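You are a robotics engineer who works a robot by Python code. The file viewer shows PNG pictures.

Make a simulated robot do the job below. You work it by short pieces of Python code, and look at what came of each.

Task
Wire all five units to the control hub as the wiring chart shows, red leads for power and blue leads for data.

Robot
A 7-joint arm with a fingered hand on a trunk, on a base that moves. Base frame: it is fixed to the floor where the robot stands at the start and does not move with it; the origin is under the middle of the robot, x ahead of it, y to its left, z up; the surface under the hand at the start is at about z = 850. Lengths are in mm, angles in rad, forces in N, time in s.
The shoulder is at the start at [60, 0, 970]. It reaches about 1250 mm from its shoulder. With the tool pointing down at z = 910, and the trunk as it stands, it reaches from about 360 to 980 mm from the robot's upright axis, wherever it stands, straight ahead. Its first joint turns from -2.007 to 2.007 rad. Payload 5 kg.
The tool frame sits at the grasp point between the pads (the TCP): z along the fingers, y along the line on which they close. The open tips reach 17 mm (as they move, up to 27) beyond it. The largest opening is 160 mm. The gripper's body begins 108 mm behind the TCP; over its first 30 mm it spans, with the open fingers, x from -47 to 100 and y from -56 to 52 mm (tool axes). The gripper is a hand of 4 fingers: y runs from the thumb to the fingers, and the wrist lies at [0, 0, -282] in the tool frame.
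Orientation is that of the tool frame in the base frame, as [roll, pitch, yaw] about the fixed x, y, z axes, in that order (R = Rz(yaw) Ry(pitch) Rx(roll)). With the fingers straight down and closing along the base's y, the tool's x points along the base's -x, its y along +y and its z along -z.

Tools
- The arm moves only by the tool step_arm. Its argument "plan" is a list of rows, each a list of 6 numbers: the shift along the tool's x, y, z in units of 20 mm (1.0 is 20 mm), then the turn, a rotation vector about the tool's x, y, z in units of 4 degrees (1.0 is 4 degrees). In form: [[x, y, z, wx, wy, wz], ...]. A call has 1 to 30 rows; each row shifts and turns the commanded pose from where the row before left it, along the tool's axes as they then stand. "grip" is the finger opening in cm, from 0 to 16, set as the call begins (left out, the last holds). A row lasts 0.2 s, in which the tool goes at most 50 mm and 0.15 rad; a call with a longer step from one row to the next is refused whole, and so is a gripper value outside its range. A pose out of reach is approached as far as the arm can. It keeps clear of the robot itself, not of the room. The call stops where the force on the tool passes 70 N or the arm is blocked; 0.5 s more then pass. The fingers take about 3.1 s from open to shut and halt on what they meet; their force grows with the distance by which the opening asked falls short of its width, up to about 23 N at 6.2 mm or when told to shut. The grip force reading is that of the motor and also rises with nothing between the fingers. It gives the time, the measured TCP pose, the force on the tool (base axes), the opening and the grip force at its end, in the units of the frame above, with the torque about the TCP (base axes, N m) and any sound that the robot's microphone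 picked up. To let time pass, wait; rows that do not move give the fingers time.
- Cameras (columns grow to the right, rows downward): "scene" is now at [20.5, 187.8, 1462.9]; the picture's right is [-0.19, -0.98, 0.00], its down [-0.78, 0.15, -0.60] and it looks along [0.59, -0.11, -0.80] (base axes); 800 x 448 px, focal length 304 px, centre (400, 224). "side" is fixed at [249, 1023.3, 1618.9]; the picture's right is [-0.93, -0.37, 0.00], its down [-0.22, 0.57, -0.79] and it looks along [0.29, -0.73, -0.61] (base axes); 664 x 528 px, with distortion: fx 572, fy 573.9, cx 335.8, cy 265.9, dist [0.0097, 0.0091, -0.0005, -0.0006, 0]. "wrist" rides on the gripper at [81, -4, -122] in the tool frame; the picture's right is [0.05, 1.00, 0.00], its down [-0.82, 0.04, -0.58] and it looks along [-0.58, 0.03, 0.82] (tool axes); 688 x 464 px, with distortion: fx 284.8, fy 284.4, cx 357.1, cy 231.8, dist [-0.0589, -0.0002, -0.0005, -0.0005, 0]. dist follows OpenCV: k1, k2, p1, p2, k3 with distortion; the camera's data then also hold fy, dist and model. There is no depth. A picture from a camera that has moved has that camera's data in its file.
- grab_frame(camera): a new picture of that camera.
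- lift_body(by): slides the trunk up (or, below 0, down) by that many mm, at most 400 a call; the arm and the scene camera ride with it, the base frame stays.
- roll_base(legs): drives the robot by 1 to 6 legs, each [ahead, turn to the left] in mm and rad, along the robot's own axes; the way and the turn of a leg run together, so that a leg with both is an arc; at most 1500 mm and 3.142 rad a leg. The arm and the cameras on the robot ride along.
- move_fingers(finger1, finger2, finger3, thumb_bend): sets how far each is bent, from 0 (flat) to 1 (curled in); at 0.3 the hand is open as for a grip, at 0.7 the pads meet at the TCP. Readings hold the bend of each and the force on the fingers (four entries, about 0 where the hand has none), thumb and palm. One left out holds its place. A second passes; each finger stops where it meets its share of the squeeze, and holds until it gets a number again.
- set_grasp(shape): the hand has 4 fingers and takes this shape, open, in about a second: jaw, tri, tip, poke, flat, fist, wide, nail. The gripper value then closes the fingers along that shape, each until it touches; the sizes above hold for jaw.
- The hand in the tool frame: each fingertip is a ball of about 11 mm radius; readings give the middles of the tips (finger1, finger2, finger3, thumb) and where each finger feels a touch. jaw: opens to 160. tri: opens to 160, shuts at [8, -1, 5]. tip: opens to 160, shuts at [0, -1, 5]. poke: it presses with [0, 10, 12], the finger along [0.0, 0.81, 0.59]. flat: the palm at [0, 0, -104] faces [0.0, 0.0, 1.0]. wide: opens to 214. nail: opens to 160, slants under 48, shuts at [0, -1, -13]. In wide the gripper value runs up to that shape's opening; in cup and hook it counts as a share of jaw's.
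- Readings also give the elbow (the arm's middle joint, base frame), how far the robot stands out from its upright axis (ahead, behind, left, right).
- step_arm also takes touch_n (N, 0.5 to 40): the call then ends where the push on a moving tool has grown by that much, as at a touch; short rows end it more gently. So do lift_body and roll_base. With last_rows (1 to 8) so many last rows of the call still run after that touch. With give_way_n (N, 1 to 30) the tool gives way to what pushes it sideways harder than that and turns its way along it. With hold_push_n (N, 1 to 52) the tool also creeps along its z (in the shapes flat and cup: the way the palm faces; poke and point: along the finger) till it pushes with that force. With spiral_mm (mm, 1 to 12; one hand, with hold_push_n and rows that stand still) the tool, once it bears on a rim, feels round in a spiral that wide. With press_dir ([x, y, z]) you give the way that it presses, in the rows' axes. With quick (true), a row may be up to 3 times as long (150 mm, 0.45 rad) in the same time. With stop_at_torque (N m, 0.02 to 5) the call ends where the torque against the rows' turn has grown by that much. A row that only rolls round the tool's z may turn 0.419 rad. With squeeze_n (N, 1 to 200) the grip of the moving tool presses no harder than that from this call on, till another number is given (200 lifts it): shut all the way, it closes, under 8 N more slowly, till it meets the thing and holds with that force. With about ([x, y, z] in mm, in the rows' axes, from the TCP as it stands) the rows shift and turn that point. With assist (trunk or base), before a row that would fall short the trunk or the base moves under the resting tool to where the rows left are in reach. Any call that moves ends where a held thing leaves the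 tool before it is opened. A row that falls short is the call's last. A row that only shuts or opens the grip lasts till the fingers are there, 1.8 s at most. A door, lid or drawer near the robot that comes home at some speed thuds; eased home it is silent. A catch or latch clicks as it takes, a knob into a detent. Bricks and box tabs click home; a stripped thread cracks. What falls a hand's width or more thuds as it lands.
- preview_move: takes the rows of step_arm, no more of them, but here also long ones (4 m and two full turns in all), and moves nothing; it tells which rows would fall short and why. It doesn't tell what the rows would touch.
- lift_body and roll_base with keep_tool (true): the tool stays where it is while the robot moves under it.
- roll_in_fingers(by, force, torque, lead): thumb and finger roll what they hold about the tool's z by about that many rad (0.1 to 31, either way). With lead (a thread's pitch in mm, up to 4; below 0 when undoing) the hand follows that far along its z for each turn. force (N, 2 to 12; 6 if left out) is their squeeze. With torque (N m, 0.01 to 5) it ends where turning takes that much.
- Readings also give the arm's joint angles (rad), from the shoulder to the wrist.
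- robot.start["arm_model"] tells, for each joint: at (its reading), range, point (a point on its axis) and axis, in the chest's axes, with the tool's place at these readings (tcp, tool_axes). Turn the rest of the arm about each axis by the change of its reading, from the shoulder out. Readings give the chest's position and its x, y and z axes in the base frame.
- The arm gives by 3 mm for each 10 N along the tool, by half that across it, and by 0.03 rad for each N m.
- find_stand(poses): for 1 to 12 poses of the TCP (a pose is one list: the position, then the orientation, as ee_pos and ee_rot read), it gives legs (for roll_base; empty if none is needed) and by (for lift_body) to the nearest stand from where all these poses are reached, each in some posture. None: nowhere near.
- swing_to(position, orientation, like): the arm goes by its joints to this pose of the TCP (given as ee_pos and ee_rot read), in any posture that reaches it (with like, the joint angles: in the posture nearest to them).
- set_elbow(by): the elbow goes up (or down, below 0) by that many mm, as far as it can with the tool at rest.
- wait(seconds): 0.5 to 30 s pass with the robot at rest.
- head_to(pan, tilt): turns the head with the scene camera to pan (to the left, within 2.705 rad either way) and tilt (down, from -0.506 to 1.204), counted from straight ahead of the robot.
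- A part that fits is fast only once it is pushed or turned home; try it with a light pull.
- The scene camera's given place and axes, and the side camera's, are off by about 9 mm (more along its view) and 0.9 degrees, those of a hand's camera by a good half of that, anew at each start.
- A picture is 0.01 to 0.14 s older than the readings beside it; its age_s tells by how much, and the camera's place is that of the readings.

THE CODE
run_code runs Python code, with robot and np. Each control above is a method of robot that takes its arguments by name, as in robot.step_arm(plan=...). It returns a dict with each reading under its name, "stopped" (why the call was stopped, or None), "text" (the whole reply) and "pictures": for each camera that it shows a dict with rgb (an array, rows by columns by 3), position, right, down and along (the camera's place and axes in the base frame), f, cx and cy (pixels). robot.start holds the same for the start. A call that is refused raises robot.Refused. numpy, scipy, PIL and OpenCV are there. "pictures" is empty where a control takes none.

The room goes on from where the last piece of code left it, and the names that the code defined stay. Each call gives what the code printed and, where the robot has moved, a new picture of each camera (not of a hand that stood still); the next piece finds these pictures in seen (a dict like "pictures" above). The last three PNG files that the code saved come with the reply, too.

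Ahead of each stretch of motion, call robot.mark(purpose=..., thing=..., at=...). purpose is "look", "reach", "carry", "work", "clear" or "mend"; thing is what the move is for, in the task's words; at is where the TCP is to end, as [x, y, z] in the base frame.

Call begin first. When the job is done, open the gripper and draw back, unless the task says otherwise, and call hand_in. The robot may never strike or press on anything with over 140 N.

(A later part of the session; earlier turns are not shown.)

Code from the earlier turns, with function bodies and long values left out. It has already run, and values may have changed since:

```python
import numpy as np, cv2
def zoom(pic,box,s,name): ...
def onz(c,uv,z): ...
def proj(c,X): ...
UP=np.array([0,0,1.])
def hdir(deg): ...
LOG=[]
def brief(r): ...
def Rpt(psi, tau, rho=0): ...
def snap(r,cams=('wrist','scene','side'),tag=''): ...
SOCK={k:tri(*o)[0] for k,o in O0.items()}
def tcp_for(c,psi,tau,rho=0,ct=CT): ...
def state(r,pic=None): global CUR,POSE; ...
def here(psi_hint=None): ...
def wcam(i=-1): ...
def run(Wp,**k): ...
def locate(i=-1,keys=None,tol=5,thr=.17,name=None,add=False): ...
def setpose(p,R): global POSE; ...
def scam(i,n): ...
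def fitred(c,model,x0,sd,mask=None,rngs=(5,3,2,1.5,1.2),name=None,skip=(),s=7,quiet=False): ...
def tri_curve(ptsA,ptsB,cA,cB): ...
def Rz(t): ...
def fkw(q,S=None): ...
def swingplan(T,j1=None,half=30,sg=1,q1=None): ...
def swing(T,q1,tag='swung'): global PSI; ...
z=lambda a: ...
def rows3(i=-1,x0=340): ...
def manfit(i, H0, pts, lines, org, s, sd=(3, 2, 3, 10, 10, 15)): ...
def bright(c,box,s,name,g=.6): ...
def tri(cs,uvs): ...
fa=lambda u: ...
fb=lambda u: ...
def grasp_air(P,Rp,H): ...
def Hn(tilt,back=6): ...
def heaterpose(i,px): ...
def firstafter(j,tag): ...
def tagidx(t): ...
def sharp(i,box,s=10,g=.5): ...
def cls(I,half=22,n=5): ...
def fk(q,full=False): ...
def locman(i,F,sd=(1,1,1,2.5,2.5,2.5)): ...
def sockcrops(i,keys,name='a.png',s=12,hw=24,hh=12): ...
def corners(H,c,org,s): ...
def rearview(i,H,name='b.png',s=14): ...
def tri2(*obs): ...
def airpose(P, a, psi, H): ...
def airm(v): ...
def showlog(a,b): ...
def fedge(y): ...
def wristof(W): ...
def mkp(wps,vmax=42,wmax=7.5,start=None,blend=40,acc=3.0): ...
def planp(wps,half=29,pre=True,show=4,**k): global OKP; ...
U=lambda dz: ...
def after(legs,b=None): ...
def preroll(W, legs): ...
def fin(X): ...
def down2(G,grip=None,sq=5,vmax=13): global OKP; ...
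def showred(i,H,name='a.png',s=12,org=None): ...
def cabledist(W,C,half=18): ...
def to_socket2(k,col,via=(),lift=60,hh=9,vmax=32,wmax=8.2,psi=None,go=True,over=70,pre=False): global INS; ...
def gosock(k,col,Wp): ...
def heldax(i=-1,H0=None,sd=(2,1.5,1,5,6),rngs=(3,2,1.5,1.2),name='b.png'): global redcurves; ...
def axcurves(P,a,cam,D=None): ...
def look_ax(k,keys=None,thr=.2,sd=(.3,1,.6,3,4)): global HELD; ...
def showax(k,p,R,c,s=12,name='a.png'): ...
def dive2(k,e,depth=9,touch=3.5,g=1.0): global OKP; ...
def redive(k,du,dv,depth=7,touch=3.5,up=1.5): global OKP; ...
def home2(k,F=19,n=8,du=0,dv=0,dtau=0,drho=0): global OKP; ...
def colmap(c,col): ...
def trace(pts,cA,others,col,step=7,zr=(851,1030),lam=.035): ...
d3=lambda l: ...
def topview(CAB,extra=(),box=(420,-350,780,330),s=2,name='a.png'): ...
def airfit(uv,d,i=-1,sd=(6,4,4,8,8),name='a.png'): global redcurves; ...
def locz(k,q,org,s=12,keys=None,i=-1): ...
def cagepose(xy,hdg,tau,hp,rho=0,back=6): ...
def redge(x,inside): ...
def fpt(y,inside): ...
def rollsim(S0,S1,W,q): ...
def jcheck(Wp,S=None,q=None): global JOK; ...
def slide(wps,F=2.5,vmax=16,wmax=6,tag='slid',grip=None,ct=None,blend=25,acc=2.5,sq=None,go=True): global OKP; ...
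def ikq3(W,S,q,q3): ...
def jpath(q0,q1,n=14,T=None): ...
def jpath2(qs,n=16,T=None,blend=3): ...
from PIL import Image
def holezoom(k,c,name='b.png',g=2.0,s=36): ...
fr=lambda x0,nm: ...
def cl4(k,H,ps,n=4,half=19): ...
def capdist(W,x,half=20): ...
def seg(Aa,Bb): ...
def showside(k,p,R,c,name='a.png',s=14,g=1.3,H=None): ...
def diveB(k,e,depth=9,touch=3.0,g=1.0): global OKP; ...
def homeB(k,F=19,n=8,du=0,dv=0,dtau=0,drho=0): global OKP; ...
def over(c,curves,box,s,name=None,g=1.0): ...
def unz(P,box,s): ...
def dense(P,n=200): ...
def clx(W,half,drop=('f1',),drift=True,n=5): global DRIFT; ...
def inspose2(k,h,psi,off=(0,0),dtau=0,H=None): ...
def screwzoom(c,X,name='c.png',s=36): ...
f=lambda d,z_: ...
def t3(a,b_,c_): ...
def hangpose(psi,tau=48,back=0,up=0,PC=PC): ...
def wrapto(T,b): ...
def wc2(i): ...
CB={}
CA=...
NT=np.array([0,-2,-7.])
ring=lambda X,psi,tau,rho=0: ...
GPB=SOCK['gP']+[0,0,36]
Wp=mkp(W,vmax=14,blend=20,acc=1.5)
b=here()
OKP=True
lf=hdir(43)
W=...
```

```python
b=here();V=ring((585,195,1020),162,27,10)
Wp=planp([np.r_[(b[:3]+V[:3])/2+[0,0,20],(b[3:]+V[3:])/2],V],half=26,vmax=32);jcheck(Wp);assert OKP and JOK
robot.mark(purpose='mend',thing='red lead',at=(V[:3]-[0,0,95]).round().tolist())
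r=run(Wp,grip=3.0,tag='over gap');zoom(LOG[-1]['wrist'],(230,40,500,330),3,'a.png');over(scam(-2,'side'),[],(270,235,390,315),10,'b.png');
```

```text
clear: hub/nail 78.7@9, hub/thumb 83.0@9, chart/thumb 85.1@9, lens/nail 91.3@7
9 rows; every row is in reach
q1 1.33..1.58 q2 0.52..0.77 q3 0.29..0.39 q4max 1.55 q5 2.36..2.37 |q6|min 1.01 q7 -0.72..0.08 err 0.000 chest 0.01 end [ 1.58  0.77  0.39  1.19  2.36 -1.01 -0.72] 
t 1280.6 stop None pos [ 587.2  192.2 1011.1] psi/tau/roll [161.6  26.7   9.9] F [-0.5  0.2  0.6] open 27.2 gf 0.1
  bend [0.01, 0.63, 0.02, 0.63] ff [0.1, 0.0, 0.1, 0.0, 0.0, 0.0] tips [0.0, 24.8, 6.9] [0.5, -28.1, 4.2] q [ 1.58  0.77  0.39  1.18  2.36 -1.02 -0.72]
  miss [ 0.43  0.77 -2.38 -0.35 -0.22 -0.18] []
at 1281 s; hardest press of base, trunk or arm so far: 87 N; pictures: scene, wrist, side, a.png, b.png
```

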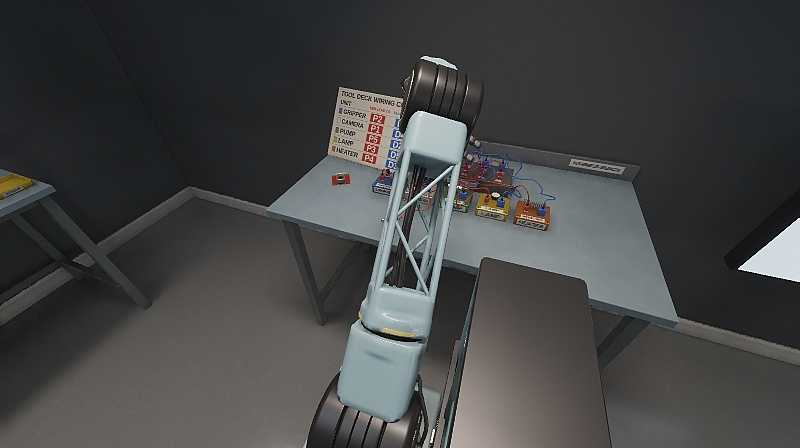

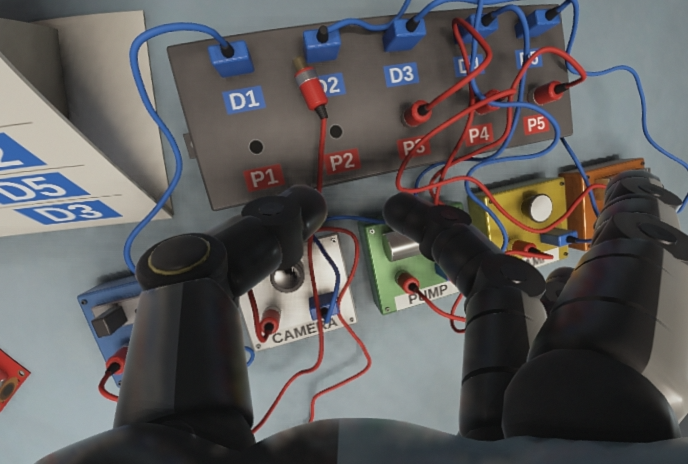

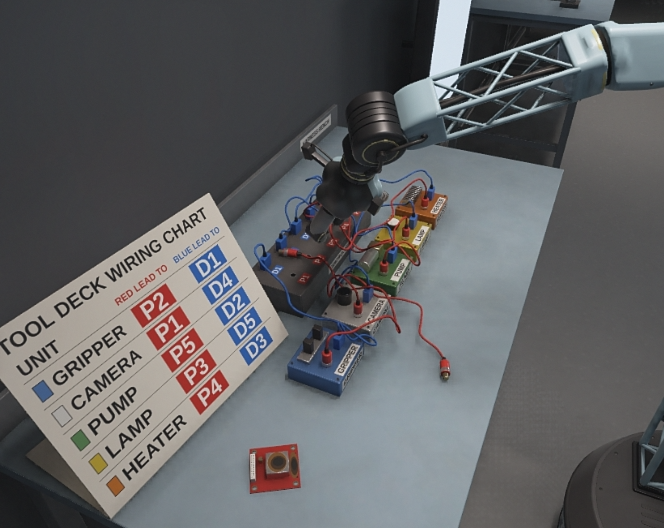

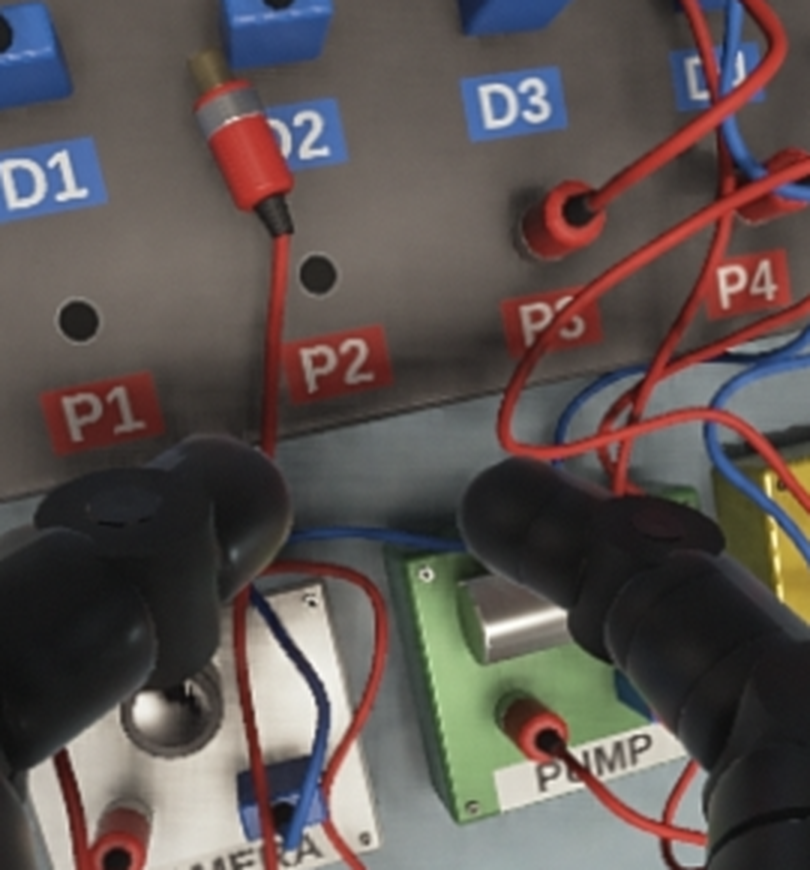

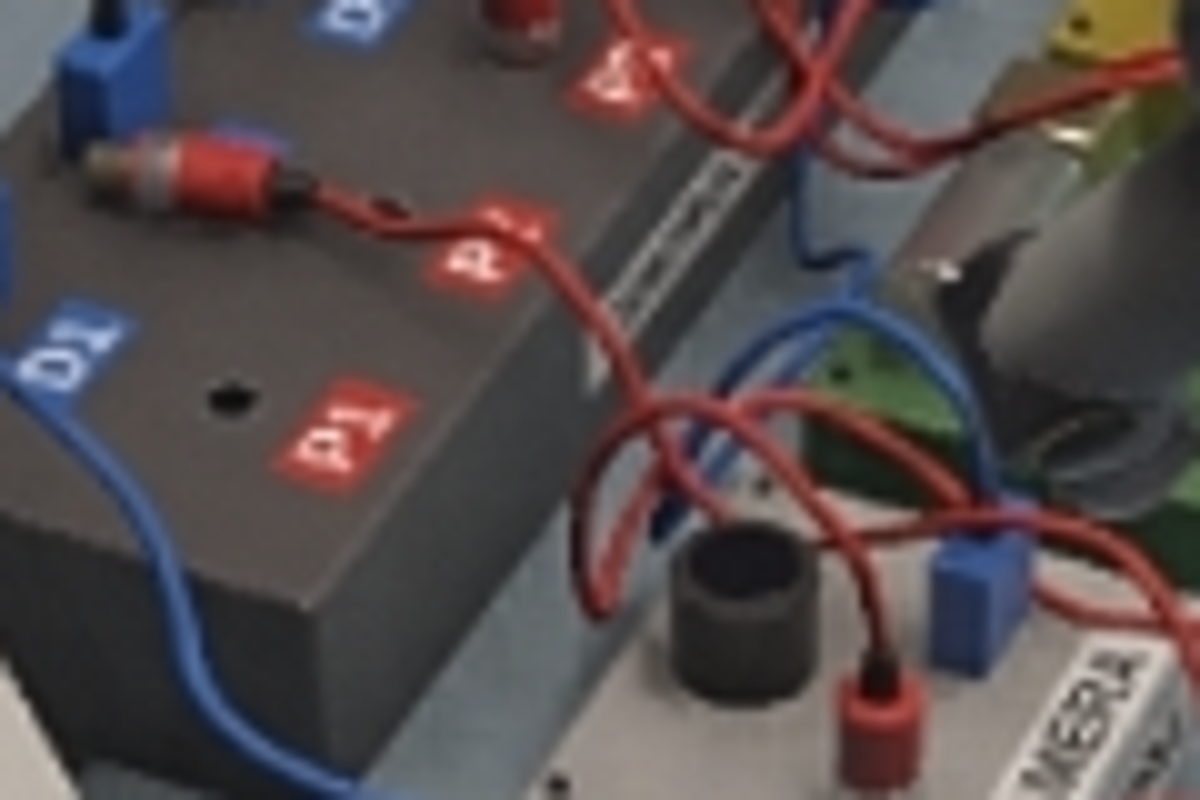

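```python
p,R,c=locate(-1,['P1','P2'],thr=.25);cw=c;setpose(p,R);cs=scam(-2,'side');cw2=wcam(-2)
sp3=unz([(310,192),(350,210),(390,228),(440,228),(490,228),(540,255),(590,315),(635,380),(660,430),(680,475),(720,520),(770,545),(830,540),(900,528),(980,515)],(270,235),10)
wp3=unz([(283,240),(278,290),(274,340),(271,390),(268,440),(255,520),(243,600),(242,660),(252,730),(262,790)],(230,40),3)
X=tri_curve(wp3,sp3,cw,cs)
print('--');X=tri_curve(sp3[:12],wp3,cs,cw)
x5=fitred(cw,lambda x:(np.r_[x[:2],SOCK['P2'][2]+7.6],hdir(x[2])),np.r_[onz(cw,unz((240,145),(230,40),3),919)[:2],15],[20,20,30],name='a.png',skip=('ringside',),rngs=(5,3,2,1.5),s=6)
```

```text
locate [ 2.17 -0.37  0.03  0.4   1.9   1.16] {'P1': (np.float64(0.04), [0.0, -0.0]), 'P2': (np.float64(0.04), [0.0, 0.0])}
[323.83 119.5 ] [655. 179. 919.] 0.0
[322.17 136.17] [642. 184. 921.] 0.1
[320.83 152.83] [630. 189. 925.] 0.4
[319.83 169.5 ] [617. 194. 932.] 0.3
[318.83 186.17] [605. 199. 937.] 0.1
[314.5  212.83] [586. 208. 932.] 0.0
[310.5 239.5] [561. 217. 903.] 0.1
[310.17 259.5 ] [542. 223. 897.] 0.1
[313.5  282.83] [523. 226. 907.] 0.2
[316.83 302.83] [508. 228. 916.] 0.4
--
[300.5 253.7] [657. 180. 920.] 2.5
[304.5 255.5] [647. 182. 920.] 0.1
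[308.5 257.3] [636. 187. 922.] 0.0
[313.5 257.3] [623. 192. 929.] 0.0
[318.5 257.3] [609. 197. 937.] 0.1
[323.5 260. ] [596. 203. 938.] 0.1
[328.5 266. ] [584. 209. 931.] 0.1
[333.  272.5] [573. 213. 921.] 0.1
[335.5 277.5] [566. 216. 912.] 0.2
[337.5 282. ] [562. 217. 903.] 0.1
[341.5 286.5] [552. 220. 897.] 0.1
[346.5 289. ] [540. 224. 897.] 0.2
red fit [679.78 182.22   8.84] n 120 err 0.19
at 1281 s; hardest press of base, trunk or arm so far: 87 N; pictures: a.png
```

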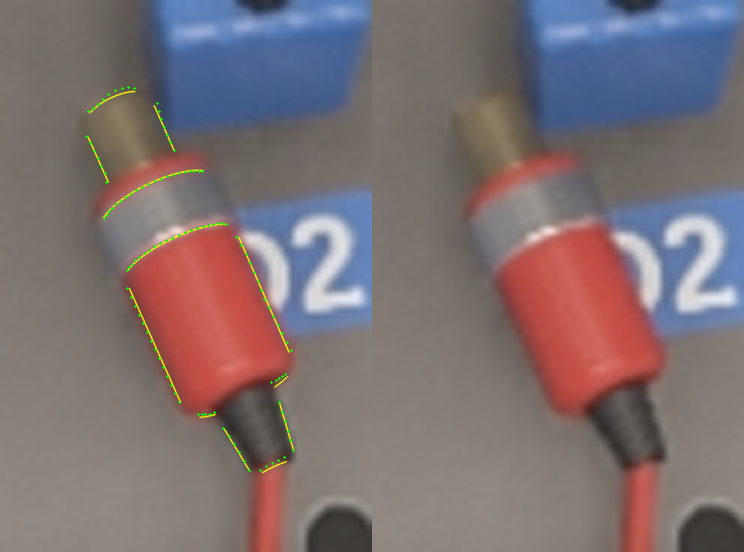

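```python
b=here();CD=np.array([[497,224,925],[505,218,945],[525,208,953],[548,205,945],[570,215,910],[585,225,875]],float)
for psi,tau,rho,X in((163,25,8,(589,206.5,934.5)),(158,20,8,(590,206,935)),(163,15,8,(592,205,936)),(168,20,6,(591,205.5,935.5))):
    T=wrapto(tcp_for(np.array(X,float),psi,tau,rho,np.array([0,-1,-11.])),b)
    print(np.round(T,1),clx(T,20,drop=('f1d','f3d'),n=4));print('   ',{k:{n:v[0] for n,v in cabledist(T,C,20).items() if v[0]<15} for k,C in dict(CB,cP=CA,cD=CD).items()});jcheck(mkp([T]))
```

```text
[ 592.8  202.9  924.8 -197.    25.     8. ] [(-3.9, 'hub', 'thumb'), (-2.7, 'hub', 'nail'), (6.1, 'hub', 'f2'), (16.0, 'feat p', 'f3')]
    {'hR': {}, 'lR': {'f3': 4}, 'pR': {}, 'pB': {}, 'cP': {}, 'cD': {}}
q1 1.58..1.58 q2 0.77..0.85 q3 0.39..0.39 q4max 1.22 q5 2.35..2.36 |q6|min 0.91 q7 -0.72..-0.67 err 0.000 chest 0.01 end [ 1.58  0.85  0.39  1.22  2.35 -0.91 -0.67] 
[ 592.6  202.3  924.9 -202.    20.     8. ] [(-4.5, 'hub', 'thumb'), (-3.8, 'hub', 'nail'), (7.9, 'hub', 'f2'), (19.0, 'feat p', 'f3')]
    {'hR': {}, 'lR': {'f3': 0}, 'pR': {}, 'pB': {'f3': 14}, 'cP': {}, 'cD': {}}
q1 1.57..1.58 q2 0.77..0.91 q3 0.39..0.40 q4max 1.19 q5 2.36..2.42 |q6|min 1.01 q7 -0.72..-0.68 err 0.000 chest 0.01 end [ 1.57  0.91  0.4   1.1   2.42 -1.06 -0.68] 
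[ 594.   201.8  925.6 -197.    15.     8. ] [(-4.2, 'hub', 'nail'), (-3.7, 'hub', 'thumb'), (6.2, 'hub', 'f2'), (22.5, 'feat p', 'f3')]
    {'hR': {}, 'lR': {'f3': 11}, 'pR': {}, 'pB': {}, 'cP': {}, 'cD': {}}
q1 1.58..1.60 q2 0.77..0.95 q3 0.39..0.45 q4max 1.19 q5 2.36..2.47 |q6|min 1.01 q7 -0.83..-0.72 err 0.000 chest 0.02 end [ 1.6   0.95  0.45  1.01  2.47 -1.14 -0.83] 
[ 594.2  202.7  925.3 -192.    20.     6. ] [(-2.7, 'hub', 'thumb'), (-2.6, 'hub', 'nail'), (3.9, 'hub', 'f2'), (15.1, 'feat p', 'f3')]
    {'hR': {}, 'lR': {'f3': 13}, 'pR': {}, 'pB': {}, 'cP': {}, 'cD': {}}
q1 1.58..1.64 q2 0.77..0.88 q3 0.39..0.46 q4max 1.19 q5 2.36..2.42 |q6|min 0.96 q7 -0.84..-0.72 err 0.000 chest 0.05 end [ 1.64  0.88  0.46  1.16  2.42 -0.96 -0.84]
at 1281 s; hardest press of base, trunk or arm so far: 87 N; pictures: none, as the robot has not moved
```

```python
for psi,tau,rho,X,dz in((172,22,4,(586,208,932.5),-8),(175,22,3,(587,207.5,933),-7),(170,15,4,(588,207,933.5),-7),(175,15,4,(589,206.5,934.5),-7)):
    T=wrapto(tcp_for(np.array(X,float),psi,tau,rho,np.array([0,-1,dz*1.])),b)
    print(np.round(T,1),clx(T,19,drop=('f1d','f3d'),n=4));print('   ',{k:{n:v[0] for n,v in cabledist(T,C,19).items() if v[0]<15} for k,C in dict(CB,cP=CA,cD=CD).items()});jcheck(mkp([T]))
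```

```text
[ 588.8  206.1  925.2 -188.    22.     4. ] [(-1.2, 'hub', 'nail'), (2.5, 'hub', 'thumb'), (6.4, 'hub', 'f2'), (9.6, 'feat p', 'f3')]
    {'hR': {}, 'lR': {'f3': 10}, 'pR': {}, 'pB': {}, 'cP': {'thumb': 11}, 'cD': {'thumb': 13}}
q1 1.58..1.68 q2 0.77..0.85 q3 0.39..0.49 q4max 1.25 q5 2.36..2.42 |q6|min 0.86 q7 -0.88..-0.72 err 0.000 chest 0.08 end [ 1.68  0.85  0.49  1.25  2.42 -0.86 -0.88] 
[ 589.5  205.9  926.6 -185.    22.     3. ] [(0.4, 'hub', 'nail'), (3.8, 'hub', 'thumb'), (5.7, 'hub', 'f2'), (9.4, 'feat p', 'f3')]
    {'hR': {'f1': 14}, 'lR': {'f3': 14}, 'pR': {}, 'pB': {}, 'cP': {'thumb': 11}, 'cD': {'thumb': 13}}
q1 1.58..1.71 q2 0.77..0.85 q3 0.39..0.52 q4max 1.26 q5 2.36..2.43 |q6|min 0.84 q7 -0.94..-0.72 err 0.000 chest 0.10 end [ 1.71  0.85  0.52  1.26  2.43 -0.84 -0.94] 
[ 589.5  205.2  926.8 -190.    15.     4. ] [(-0.9, 'hub', 'nail'), (2.7, 'hub', 'thumb'), (7.6, 'hub', 'f2'), (15.2, 'feat p', 'f3')]
    {'hR': {}, 'lR': {'f3': 13}, 'pR': {}, 'pB': {}, 'cP': {}, 'cD': {'thumb': 14}}
q1 1.58..1.67 q2 0.77..0.92 q3 0.39..0.51 q4max 1.19 q5 2.36..2.49 |q6|min 1.01 q7 -0.95..-0.72 err 0.000 chest 0.08 end [ 1.67  0.92  0.51  1.09  2.49 -1.05 -0.95] 
[ 590.7  204.9  927.8 -185.    15.     4. ] [(-0.2, 'hub', 'nail'), (3.8, 'hub', 'thumb'), (6.3, 'hub', 'f2'), (16.9, 'feat p', 'f3')]
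    {'hR': {'f1': 11}, 'lR': {}, 'pR': {}, 'pB': {}, 'cP': {'thumb': 14}, 'cD': {'thumb': 14}}
q1 1.58..1.69 q2 0.77..0.92 q3 0.39..0.54 q4max 1.19 q5 2.36..2.49 |q6|min 1.01 q7 -1.03..-0.72 err 0.000 chest 0.09 end [ 1.69  0.92  0.54  1.1   2.49 -1.03 -1.03]
at 1281 s; hardest press of base, trunk or arm so far: 87 N; pictures: none, as the robot has not moved
```

```python
import inspect, time
d=snap(CUR)
print(np.round(here(),1))
T=wrapto(tcp_for([587,207.5,933],175,22,3,np.array([0,-1,-7.])),here());print(np.round(T,1))
cab=np.array([(657,180,918),(602,200,938),(586,208,932),(561,217,903)],float)
over(d['wrist'],[cab],(150,60,560,400),2,'a.png')
p=proj(d['side'],cab);print(p)
x0,y0=int(p[2,0]),int(p[2,1])
over(d['side'],[cab],(x0-80,y0-70,x0+80,y0+60),6,'b.png')
p=proj(d['scene'],cab);print(p)
Image.fromarray(d['scene']['rgb']).resize((1600,896),Image.LANCZOS).save('c.png')
```

```text
[ 587.2  189.4 1012.2 -198.4   26.8    9.9]
[ 589.5  205.9  926.6 -185.    22.     3. ]
[[300.62 256.19]
 [321.6  259.88]
 [327.65 266.46]
 [337.86 283.67]]
[[446.5  164.01]
 [439.27 165.6 ]
 [436.26 168.66]
 [432.04 177.98]]
at 1281 s; hardest press of base, trunk or arm so far: 87 N; pictures: a.png, b.png, c.png
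```

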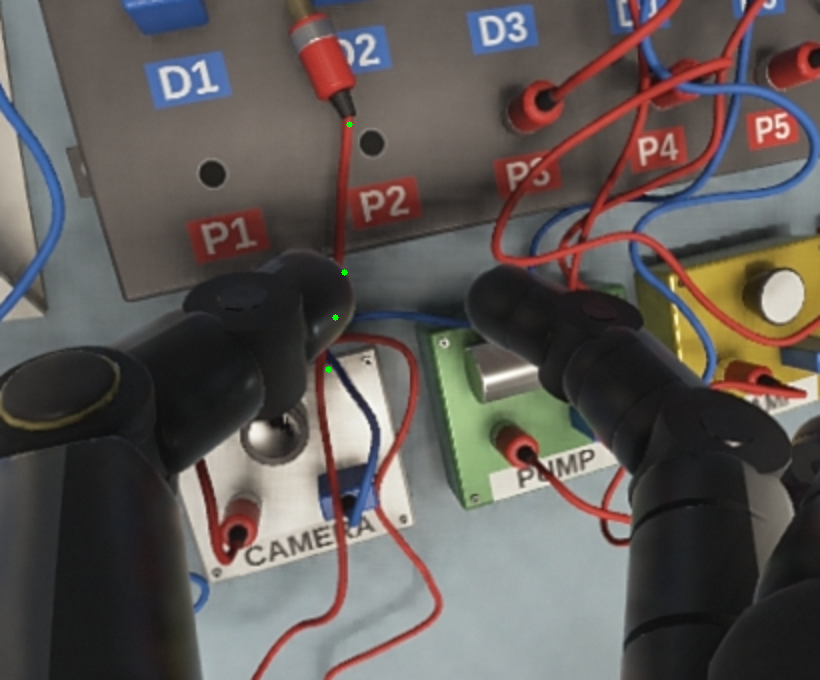

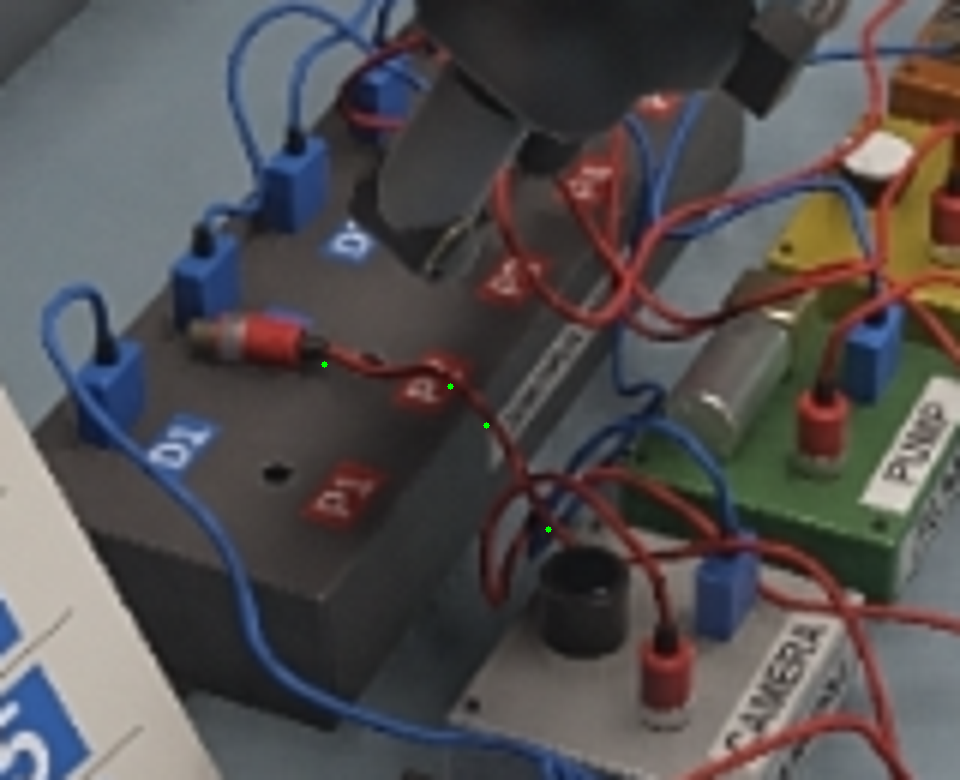

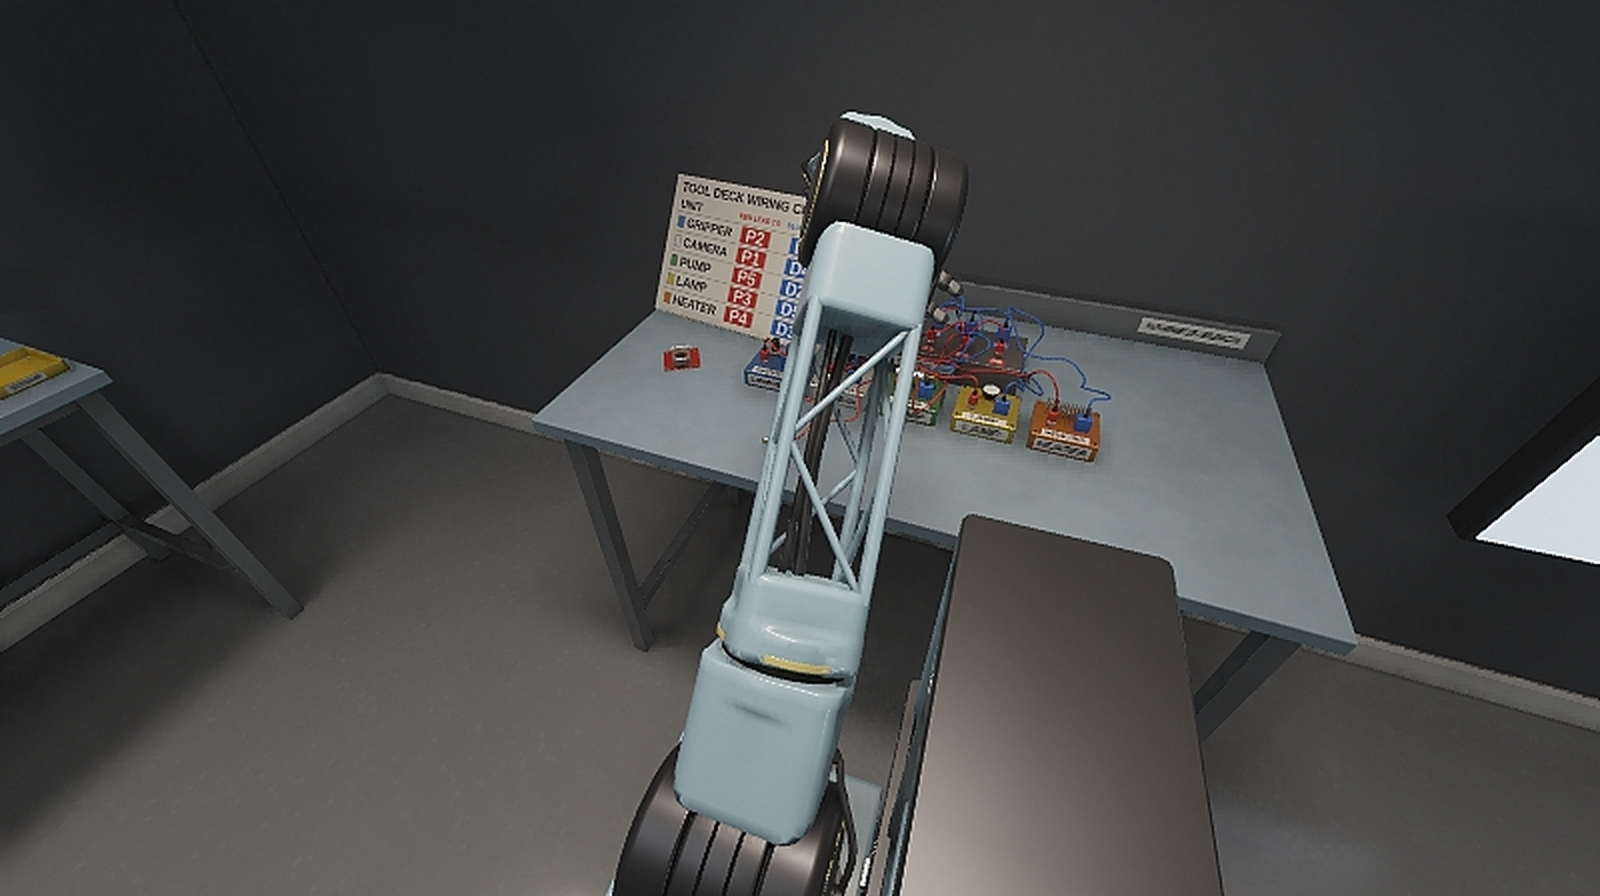

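```python
b=here()
T=wrapto(tcp_for([587,207.5,933],175,22,3,np.array([0,-1,-7.])),b)
Wp=planp([T+U(40),T],half=16,vmax=25,wmax=5,blend=20)
jcheck(Wp)
print(clx(Wp[-1],16,drop=()))
print(CUR['fingertips'],CUR['bend'],CUR['opening'])
```

```text
clear: hub/nail 0.6@7, hub/thumb 4.0@7, hub/f2 5.5@7, feat p/f3 9.4@7
7 rows; every row is in reach
q1 1.58..1.71 q2 0.77..0.85 q3 0.39..0.53 q4max 1.26 q5 2.36..2.45 |q6|min 0.84 q7 -0.96..-0.72 err 0.000 chest 0.10 end [ 1.71  0.85  0.51  1.26  2.43 -0.84 -0.94] 
[(0.6, 'hub', 'nail'), (1.1, 'feat p', 'f3d'), (4.0, 'hub', 'thumb'), (5.5, 'hub', 'f2'), (9.4, 'feat p', 'f3')]
[[30.2, 124.8, -15.0], [0.0, 24.8, 6.9], [-30.1, 123.5, -14.1], [0.5, -28.1, 4.2]] [0.01, 0.63, 0.02, 0.63] 27.2
at 1281 s; hardest press of base, trunk or arm so far: 87 N; pictures: scene, wrist, side
```

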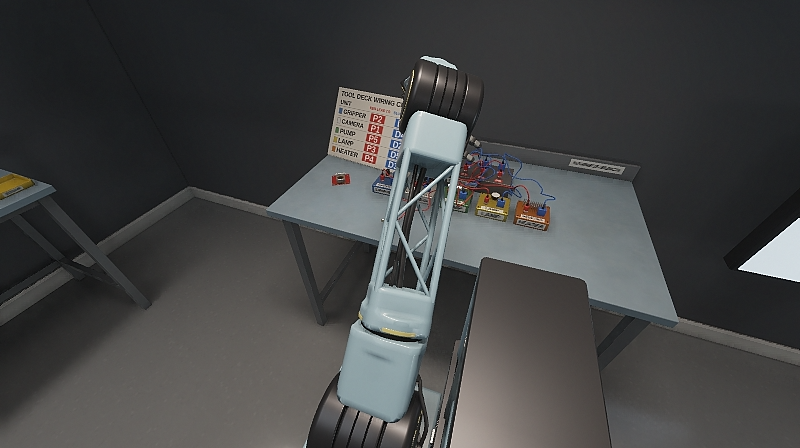

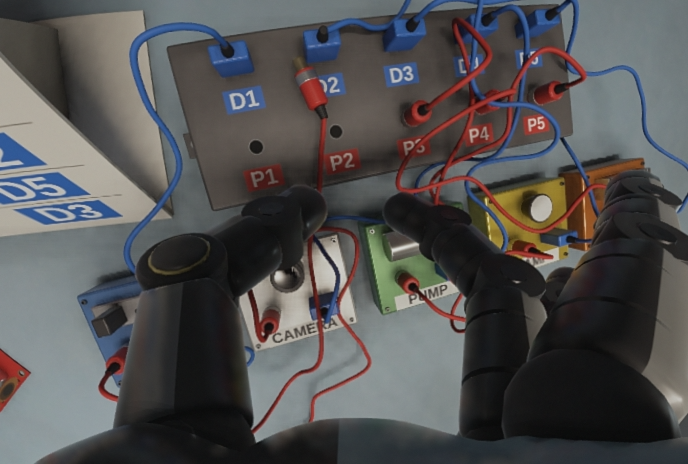

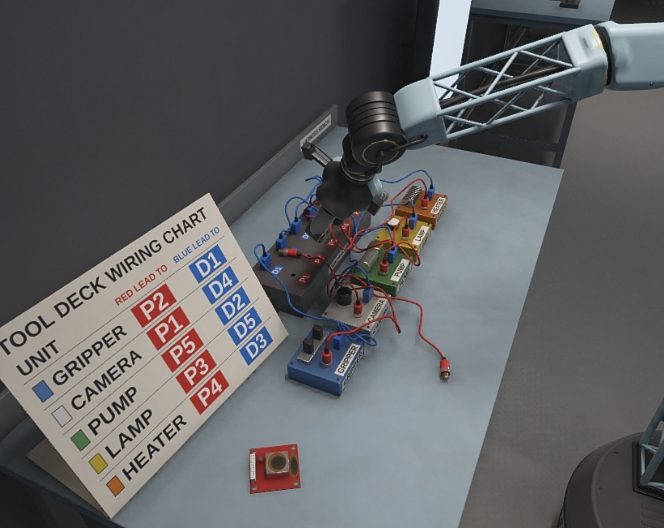

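```python
for k,C in CB.items(): print(k,cabledist(T,np.array(C),half=20))
T1=T+U(2)
Wp=planp([T1+U(40),T1],half=20,vmax=25,wmax=5,blend=20)
robot.mark(purpose='mend',thing="gripper's red lead",at=T1[:3].tolist())
r=run(Wp,grip=1.9,touch_n=4)
d=LOG[-1]
over(d['wrist'],[cab],(200,60,560,360),3,'a.png')
p=proj(d['side'],cab);x0,y0=int(p[2,0]),int(p[2,1])
over(d['side'],[cab],(x0-80,y0-70,x0+80,y0+60),6,'b.png')
```

```text
hR {'f1': (14, [602.0, 83.0, 956.0], [629.0, 82.0, 952.0]), 'f3': (24, [546.0, 86.0, 934.0], [576.0, 91.0, 912.0])}
lR {'f1': (17, [602.0, 83.0, 956.0], [614.0, 70.0, 932.0]), 'f3': (14, [545.0, 91.0, 939.0], [533.0, 107.0, 920.0])}
pR {}
pB {'f3': (16, [546.0, 86.0, 934.0], [551.0, 59.0, 925.0])}
clear: hub/nail 2.3@7, hub/thumb 5.2@7, hub/f2 7.2@7, feat p/f3 11.4@7
7 rows; every row is in reach
t 1284.8 stop None pos [588.2 206.6 928.8] psi/tau/roll [175.2  22.2   3.3] F [0.4 0.3 0. ] open 19.7 gf 0.1
  bend [0.05, 0.66, 0.02, 0.65] ff [0.0, 0.0, 0.0, 0.0, 0.0, 0.0] tips [0.7, 20.4, 5.3] [0.1, -22.0, 4.1] q [ 1.71  0.84  0.52  1.26  2.42 -0.84 -0.94]
  miss [ 0.38  0.78 -0.4   0.18  0.1   0.25] []
at 1285 s; hardest press of base, trunk or arm so far: 87 N; pictures: scene, wrist, side, a.png, b.png
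```

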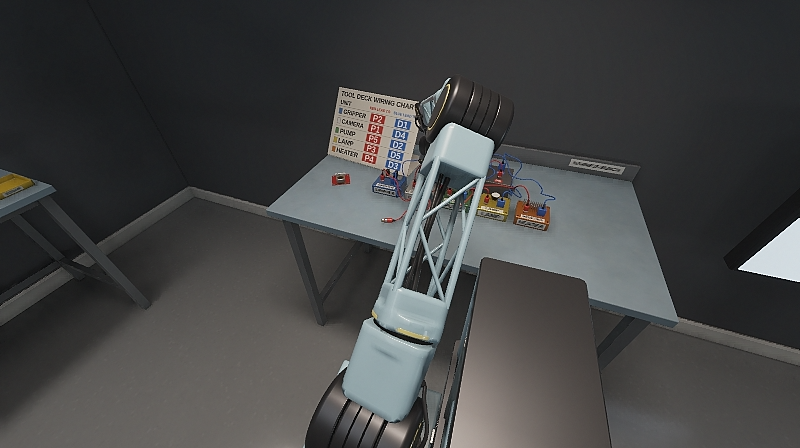

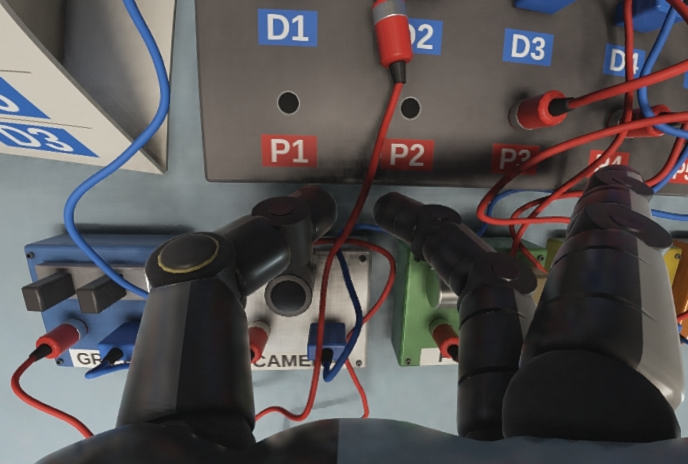

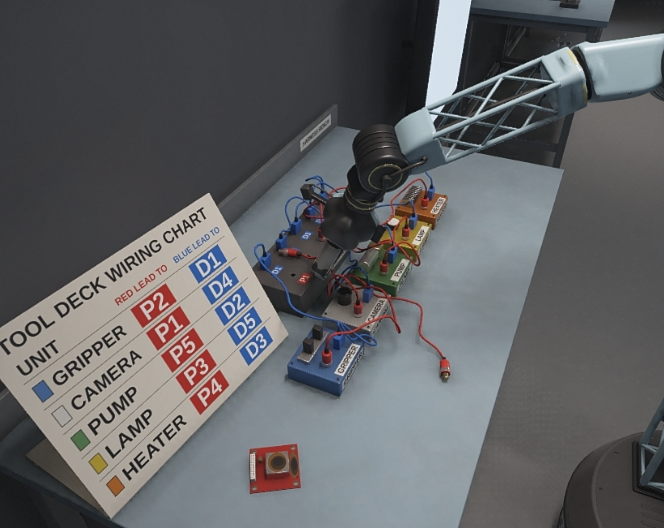

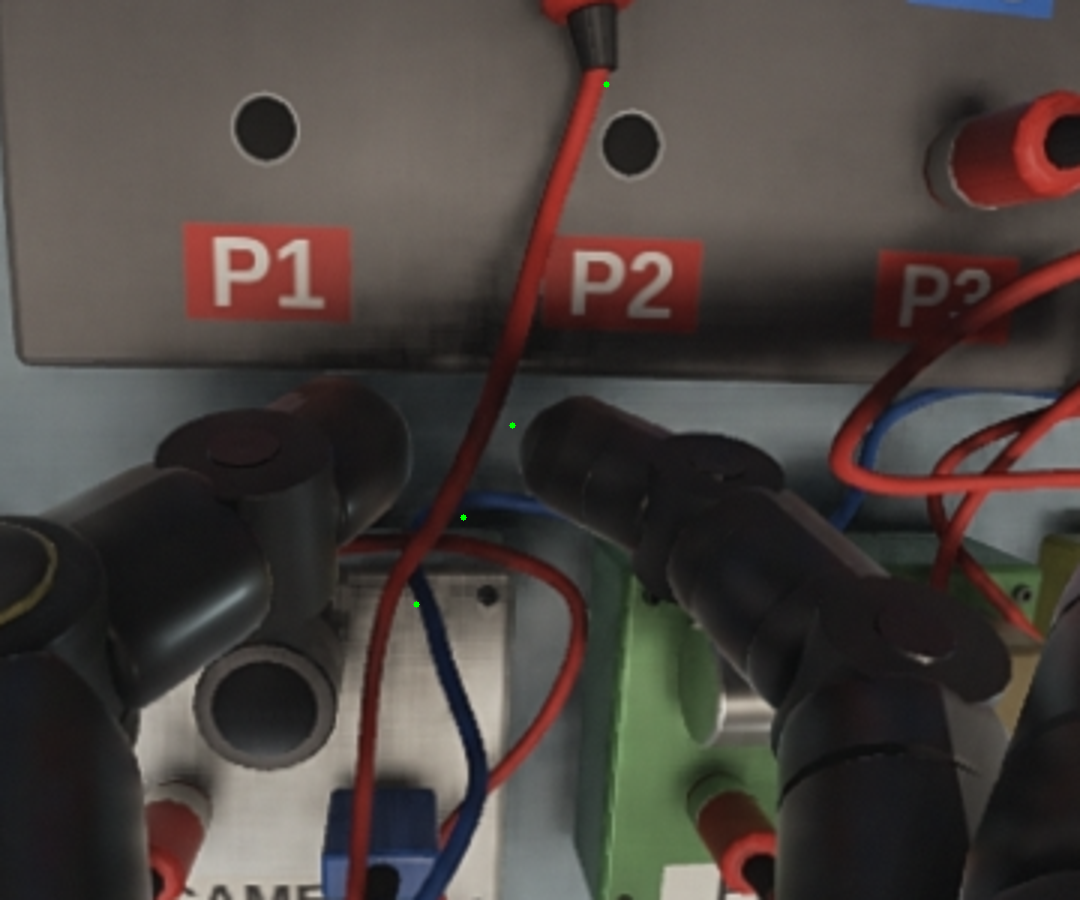

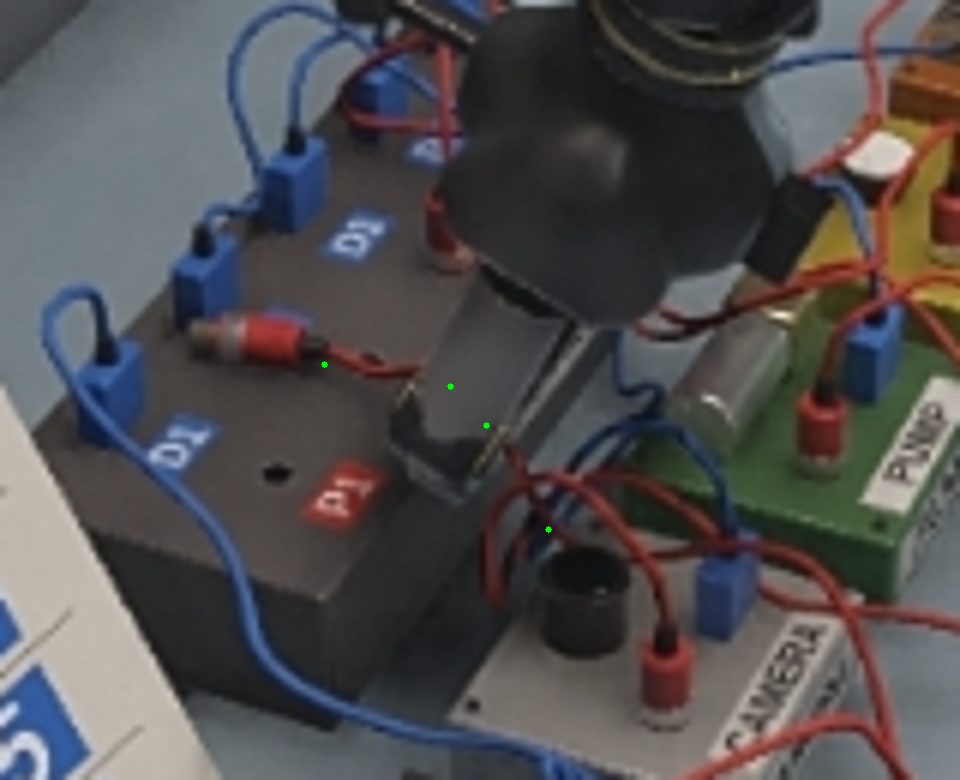

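```python
w=LOG[-1]['wrist'];im=w['rgb'].astype(float)
red=im[...,0]-(im[...,1]+im[...,2])/2
for v in range(100,340,12):
    row=red[v,315:410];j=row.argmax();pk=row[j]
    s=row[max(j-9,0):j+10];print(v,315+j,round(pk),round(np.clip(s/pk,0,1).sum(),1))
```

```text
100 394 117 8.3
112 390 118 8.3
124 385 117 8.1
136 382 108 8.3
148 378 92 12.9
160 376 82 10.9
172 372 52 7.7
184 365 25 7.7
196 361 24 6.9
208 356 32 6.9
220 351 36 7.6
232 346 43 6.5
244 338 55 8.3
256 331 52 7.2
268 392 48 4.5
280 391 83 5.2
292 386 94 5.7
304 378 90 5.7
316 368 90 6.5
328 320 74 5.4
at 1285 s; hardest press of base, trunk or arm so far: 87 N; pictures: none, as the robot has not moved
```

```python
A=wcam(-1);B=wcam(-2)
print(A['position'],B['position'],LOG[-1]['wrist']['position'])
ptsA=[(394,100),(385,124),(378,148),(372,172),(365,184),(361,196),(356,208),(351,220),(346,232),(338,244),(331,256)]
ptsB=[(324,122),(323,135),(322,150),(321,170),(320,188),(317,205),(313,225),(311,240),(311,260),(313,280)]
X=tri_curve(ptsA,ptsB,A,B)
p,R=POSE
for x in X: print(np.round(R.T@(x-p),1), 'px width for 4mm', round(284.8*4/((x-A['position'])@A['along']),1))
```

```text
[ 617.    216.74 1072.79] [ 610.18  214.95 1155.71] [ 619.7  216.1 1071.8]
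(394, 100) [650. 182. 906.] 0.1
(385, 124) [638. 187. 902.] 0.3
(378, 148) [624. 191. 906.] 0.3
(372, 172) [612. 197. 922.] 0.3
(365, 184) [603. 198. 892.] 0.0
(361, 196) [597. 202. 906.] 0.1
(356, 208) [591. 205. 909.] 0.1
(351, 220) [586. 209. 918.] 0.1
(346, 232) [581. 212. 925.] 0.2
(338, 244) [567. 217. 900.] 0.0
(331, 256) [544. 223. 853.] 0.0
[48.9 18.1 44.5] px width for 4mm 7.3
[35.7 14.5 43.9] px width for 4mm 7.0
[24.5 11.  34.5] px width for 4mm 7.1
[18.5  7.2 14.1] px width for 4mm 7.7
[-0.7  5.5 39.1] px width for 4mm 6.3
[-1.1  2.8 23.7] px width for 4mm 6.8
[-6.2  0.2 18.2] px width for 4mm 6.9
[-8.1 -2.5  8.1] px width for 4mm 7.2
[-10.3  -4.9  -0.5] px width for 4mm 7.5
[-32.2  -9.7  16.7] px width for 4mm 6.4
[-71.8 -16.5  50.8] px width for 4mm 5.0
at 1285 s; hardest press of base, trunk or arm so far: 87 N; pictures: none, as the robot has not moved
```

```python
S=scam(-2,'side')
box=(247,196,407,326)
ptsS=unz([(330,353),(370,368),(410,368),(440,372),(470,398),(495,430),(515,465),(535,495),(570,540)],box,6)
X=tri_curve(ptsA,ptsS,A,S)
for x in X: print(np.round(R.T@(x-p),1), 'px width for 4mm', round(284.8*4/((x-A['position'])@A['along']),1))
over(S,[np.array([SOCK['P1'],SOCK['P2']]),np.array(X)],(280,235,360,300),12,'a.png')
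zoom(LOG[-1]['wrist'],(310,150,420,270),9,'b.png')
```

```text
(394, 100) [647. 186. 923.] 0.1
(385, 124) [635. 191. 926.] 0.2
(378, 148) [623. 196. 933.] 0.2
(372, 172) [612. 199. 938.] 0.2
(365, 184) [607. 203. 941.] 0.1
(361, 196) [602. 205. 942.] 0.1
(356, 208) [596. 208. 941.] 0.1
(351, 220) [590. 210. 938.] 0.1
(346, 232) [583. 212. 933.] 0.1
(338, 244) [575. 217. 926.] 0.0
(331, 256) [565. 221. 918.] 0.0
[52.  15.9 27.3] px width for 4mm 8.1
[41.9 11.9 20. ] px width for 4mm 8.2
[33.2  8.6  9.2] px width for 4mm 8.4
[24.6  6.1  0.1] px width for 4mm 8.6
[21.   2.9 -5.5] px width for 4mm 8.7
[16.4  1.3 -8.7] px width for 4mm 8.7
[10.4 -0.6 -9.6] px width for 4mm 8.5
[ 3.6 -2.7 -9.7] px width for 4mm 8.3
[-5.  -4.8 -7.8] px width for 4mm 7.9
[-15.5  -8.9  -4.6] px width for 4mm 7.5
[-27.5 -12.8  -0.7] px width for 4mm 7.0
at 1285 s; hardest press of base, trunk or arm so far: 87 N; pictures: a.png, b.png
```

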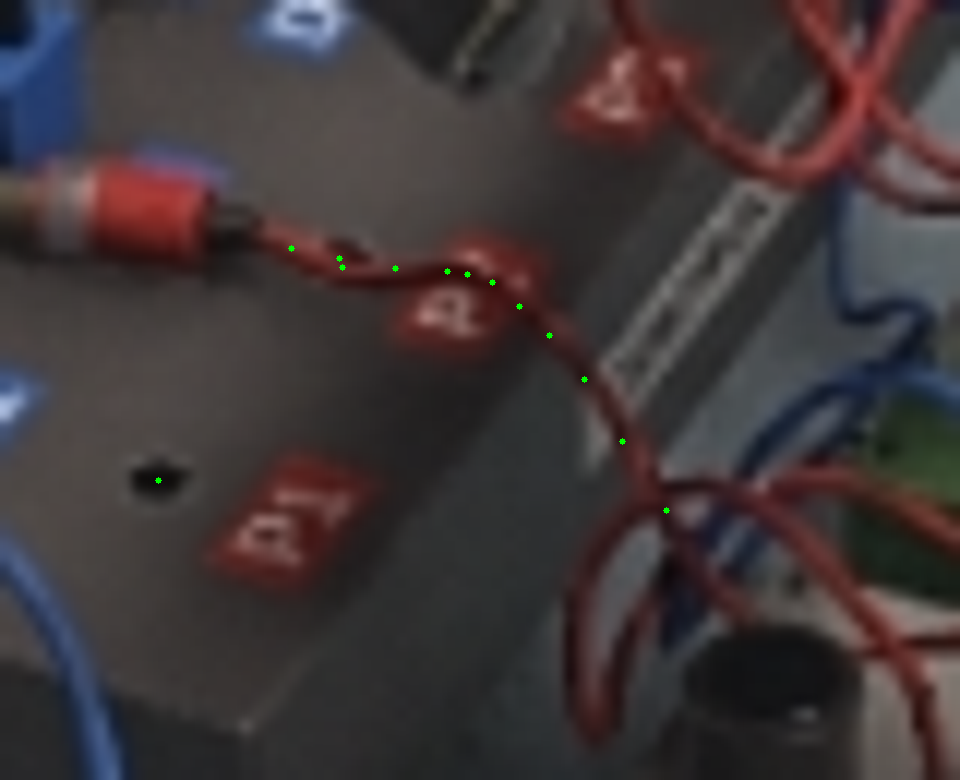

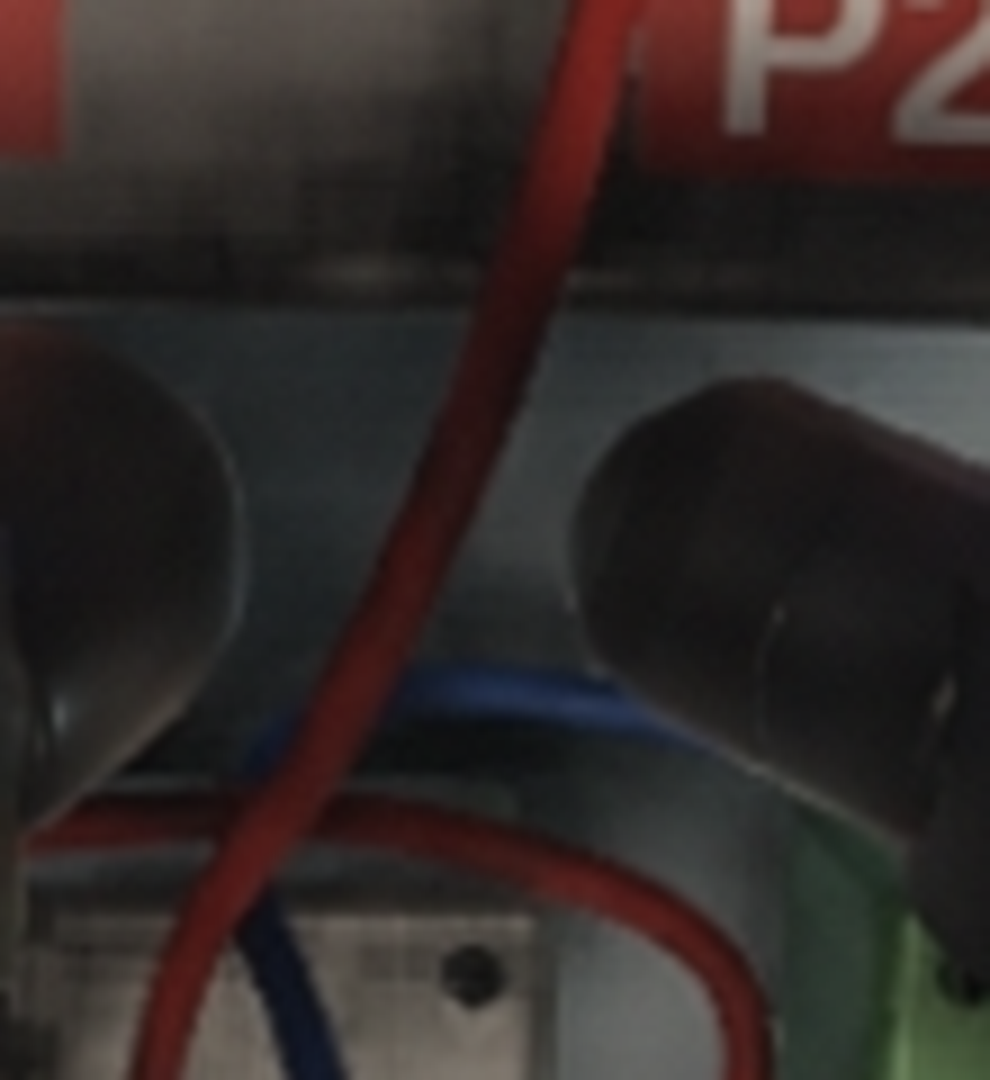

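```python
robot.mark(purpose='mend',thing="gripper's red lead",at=here()[:3].tolist())
r=state(robot.move_fingers(finger1=0,finger2=.74,finger3=0,thumb_bend=.715));brief(r);snap(r)
zoom(LOG[-1]['wrist'],(250,60,470,300),4,'a.png')
b=here();print(b)
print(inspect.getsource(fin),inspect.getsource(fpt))
```

```text
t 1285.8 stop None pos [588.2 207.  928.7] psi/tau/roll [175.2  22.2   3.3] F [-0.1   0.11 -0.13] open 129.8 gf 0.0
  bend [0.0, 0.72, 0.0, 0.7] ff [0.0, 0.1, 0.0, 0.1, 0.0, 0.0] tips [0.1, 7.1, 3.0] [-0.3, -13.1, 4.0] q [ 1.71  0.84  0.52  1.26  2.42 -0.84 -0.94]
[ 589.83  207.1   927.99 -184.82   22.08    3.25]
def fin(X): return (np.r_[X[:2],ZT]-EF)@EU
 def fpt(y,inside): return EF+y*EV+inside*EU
at 1286 s; hardest press of base, trunk or arm so far: 87 N; pictures: scene, wrist, side, a.png
```

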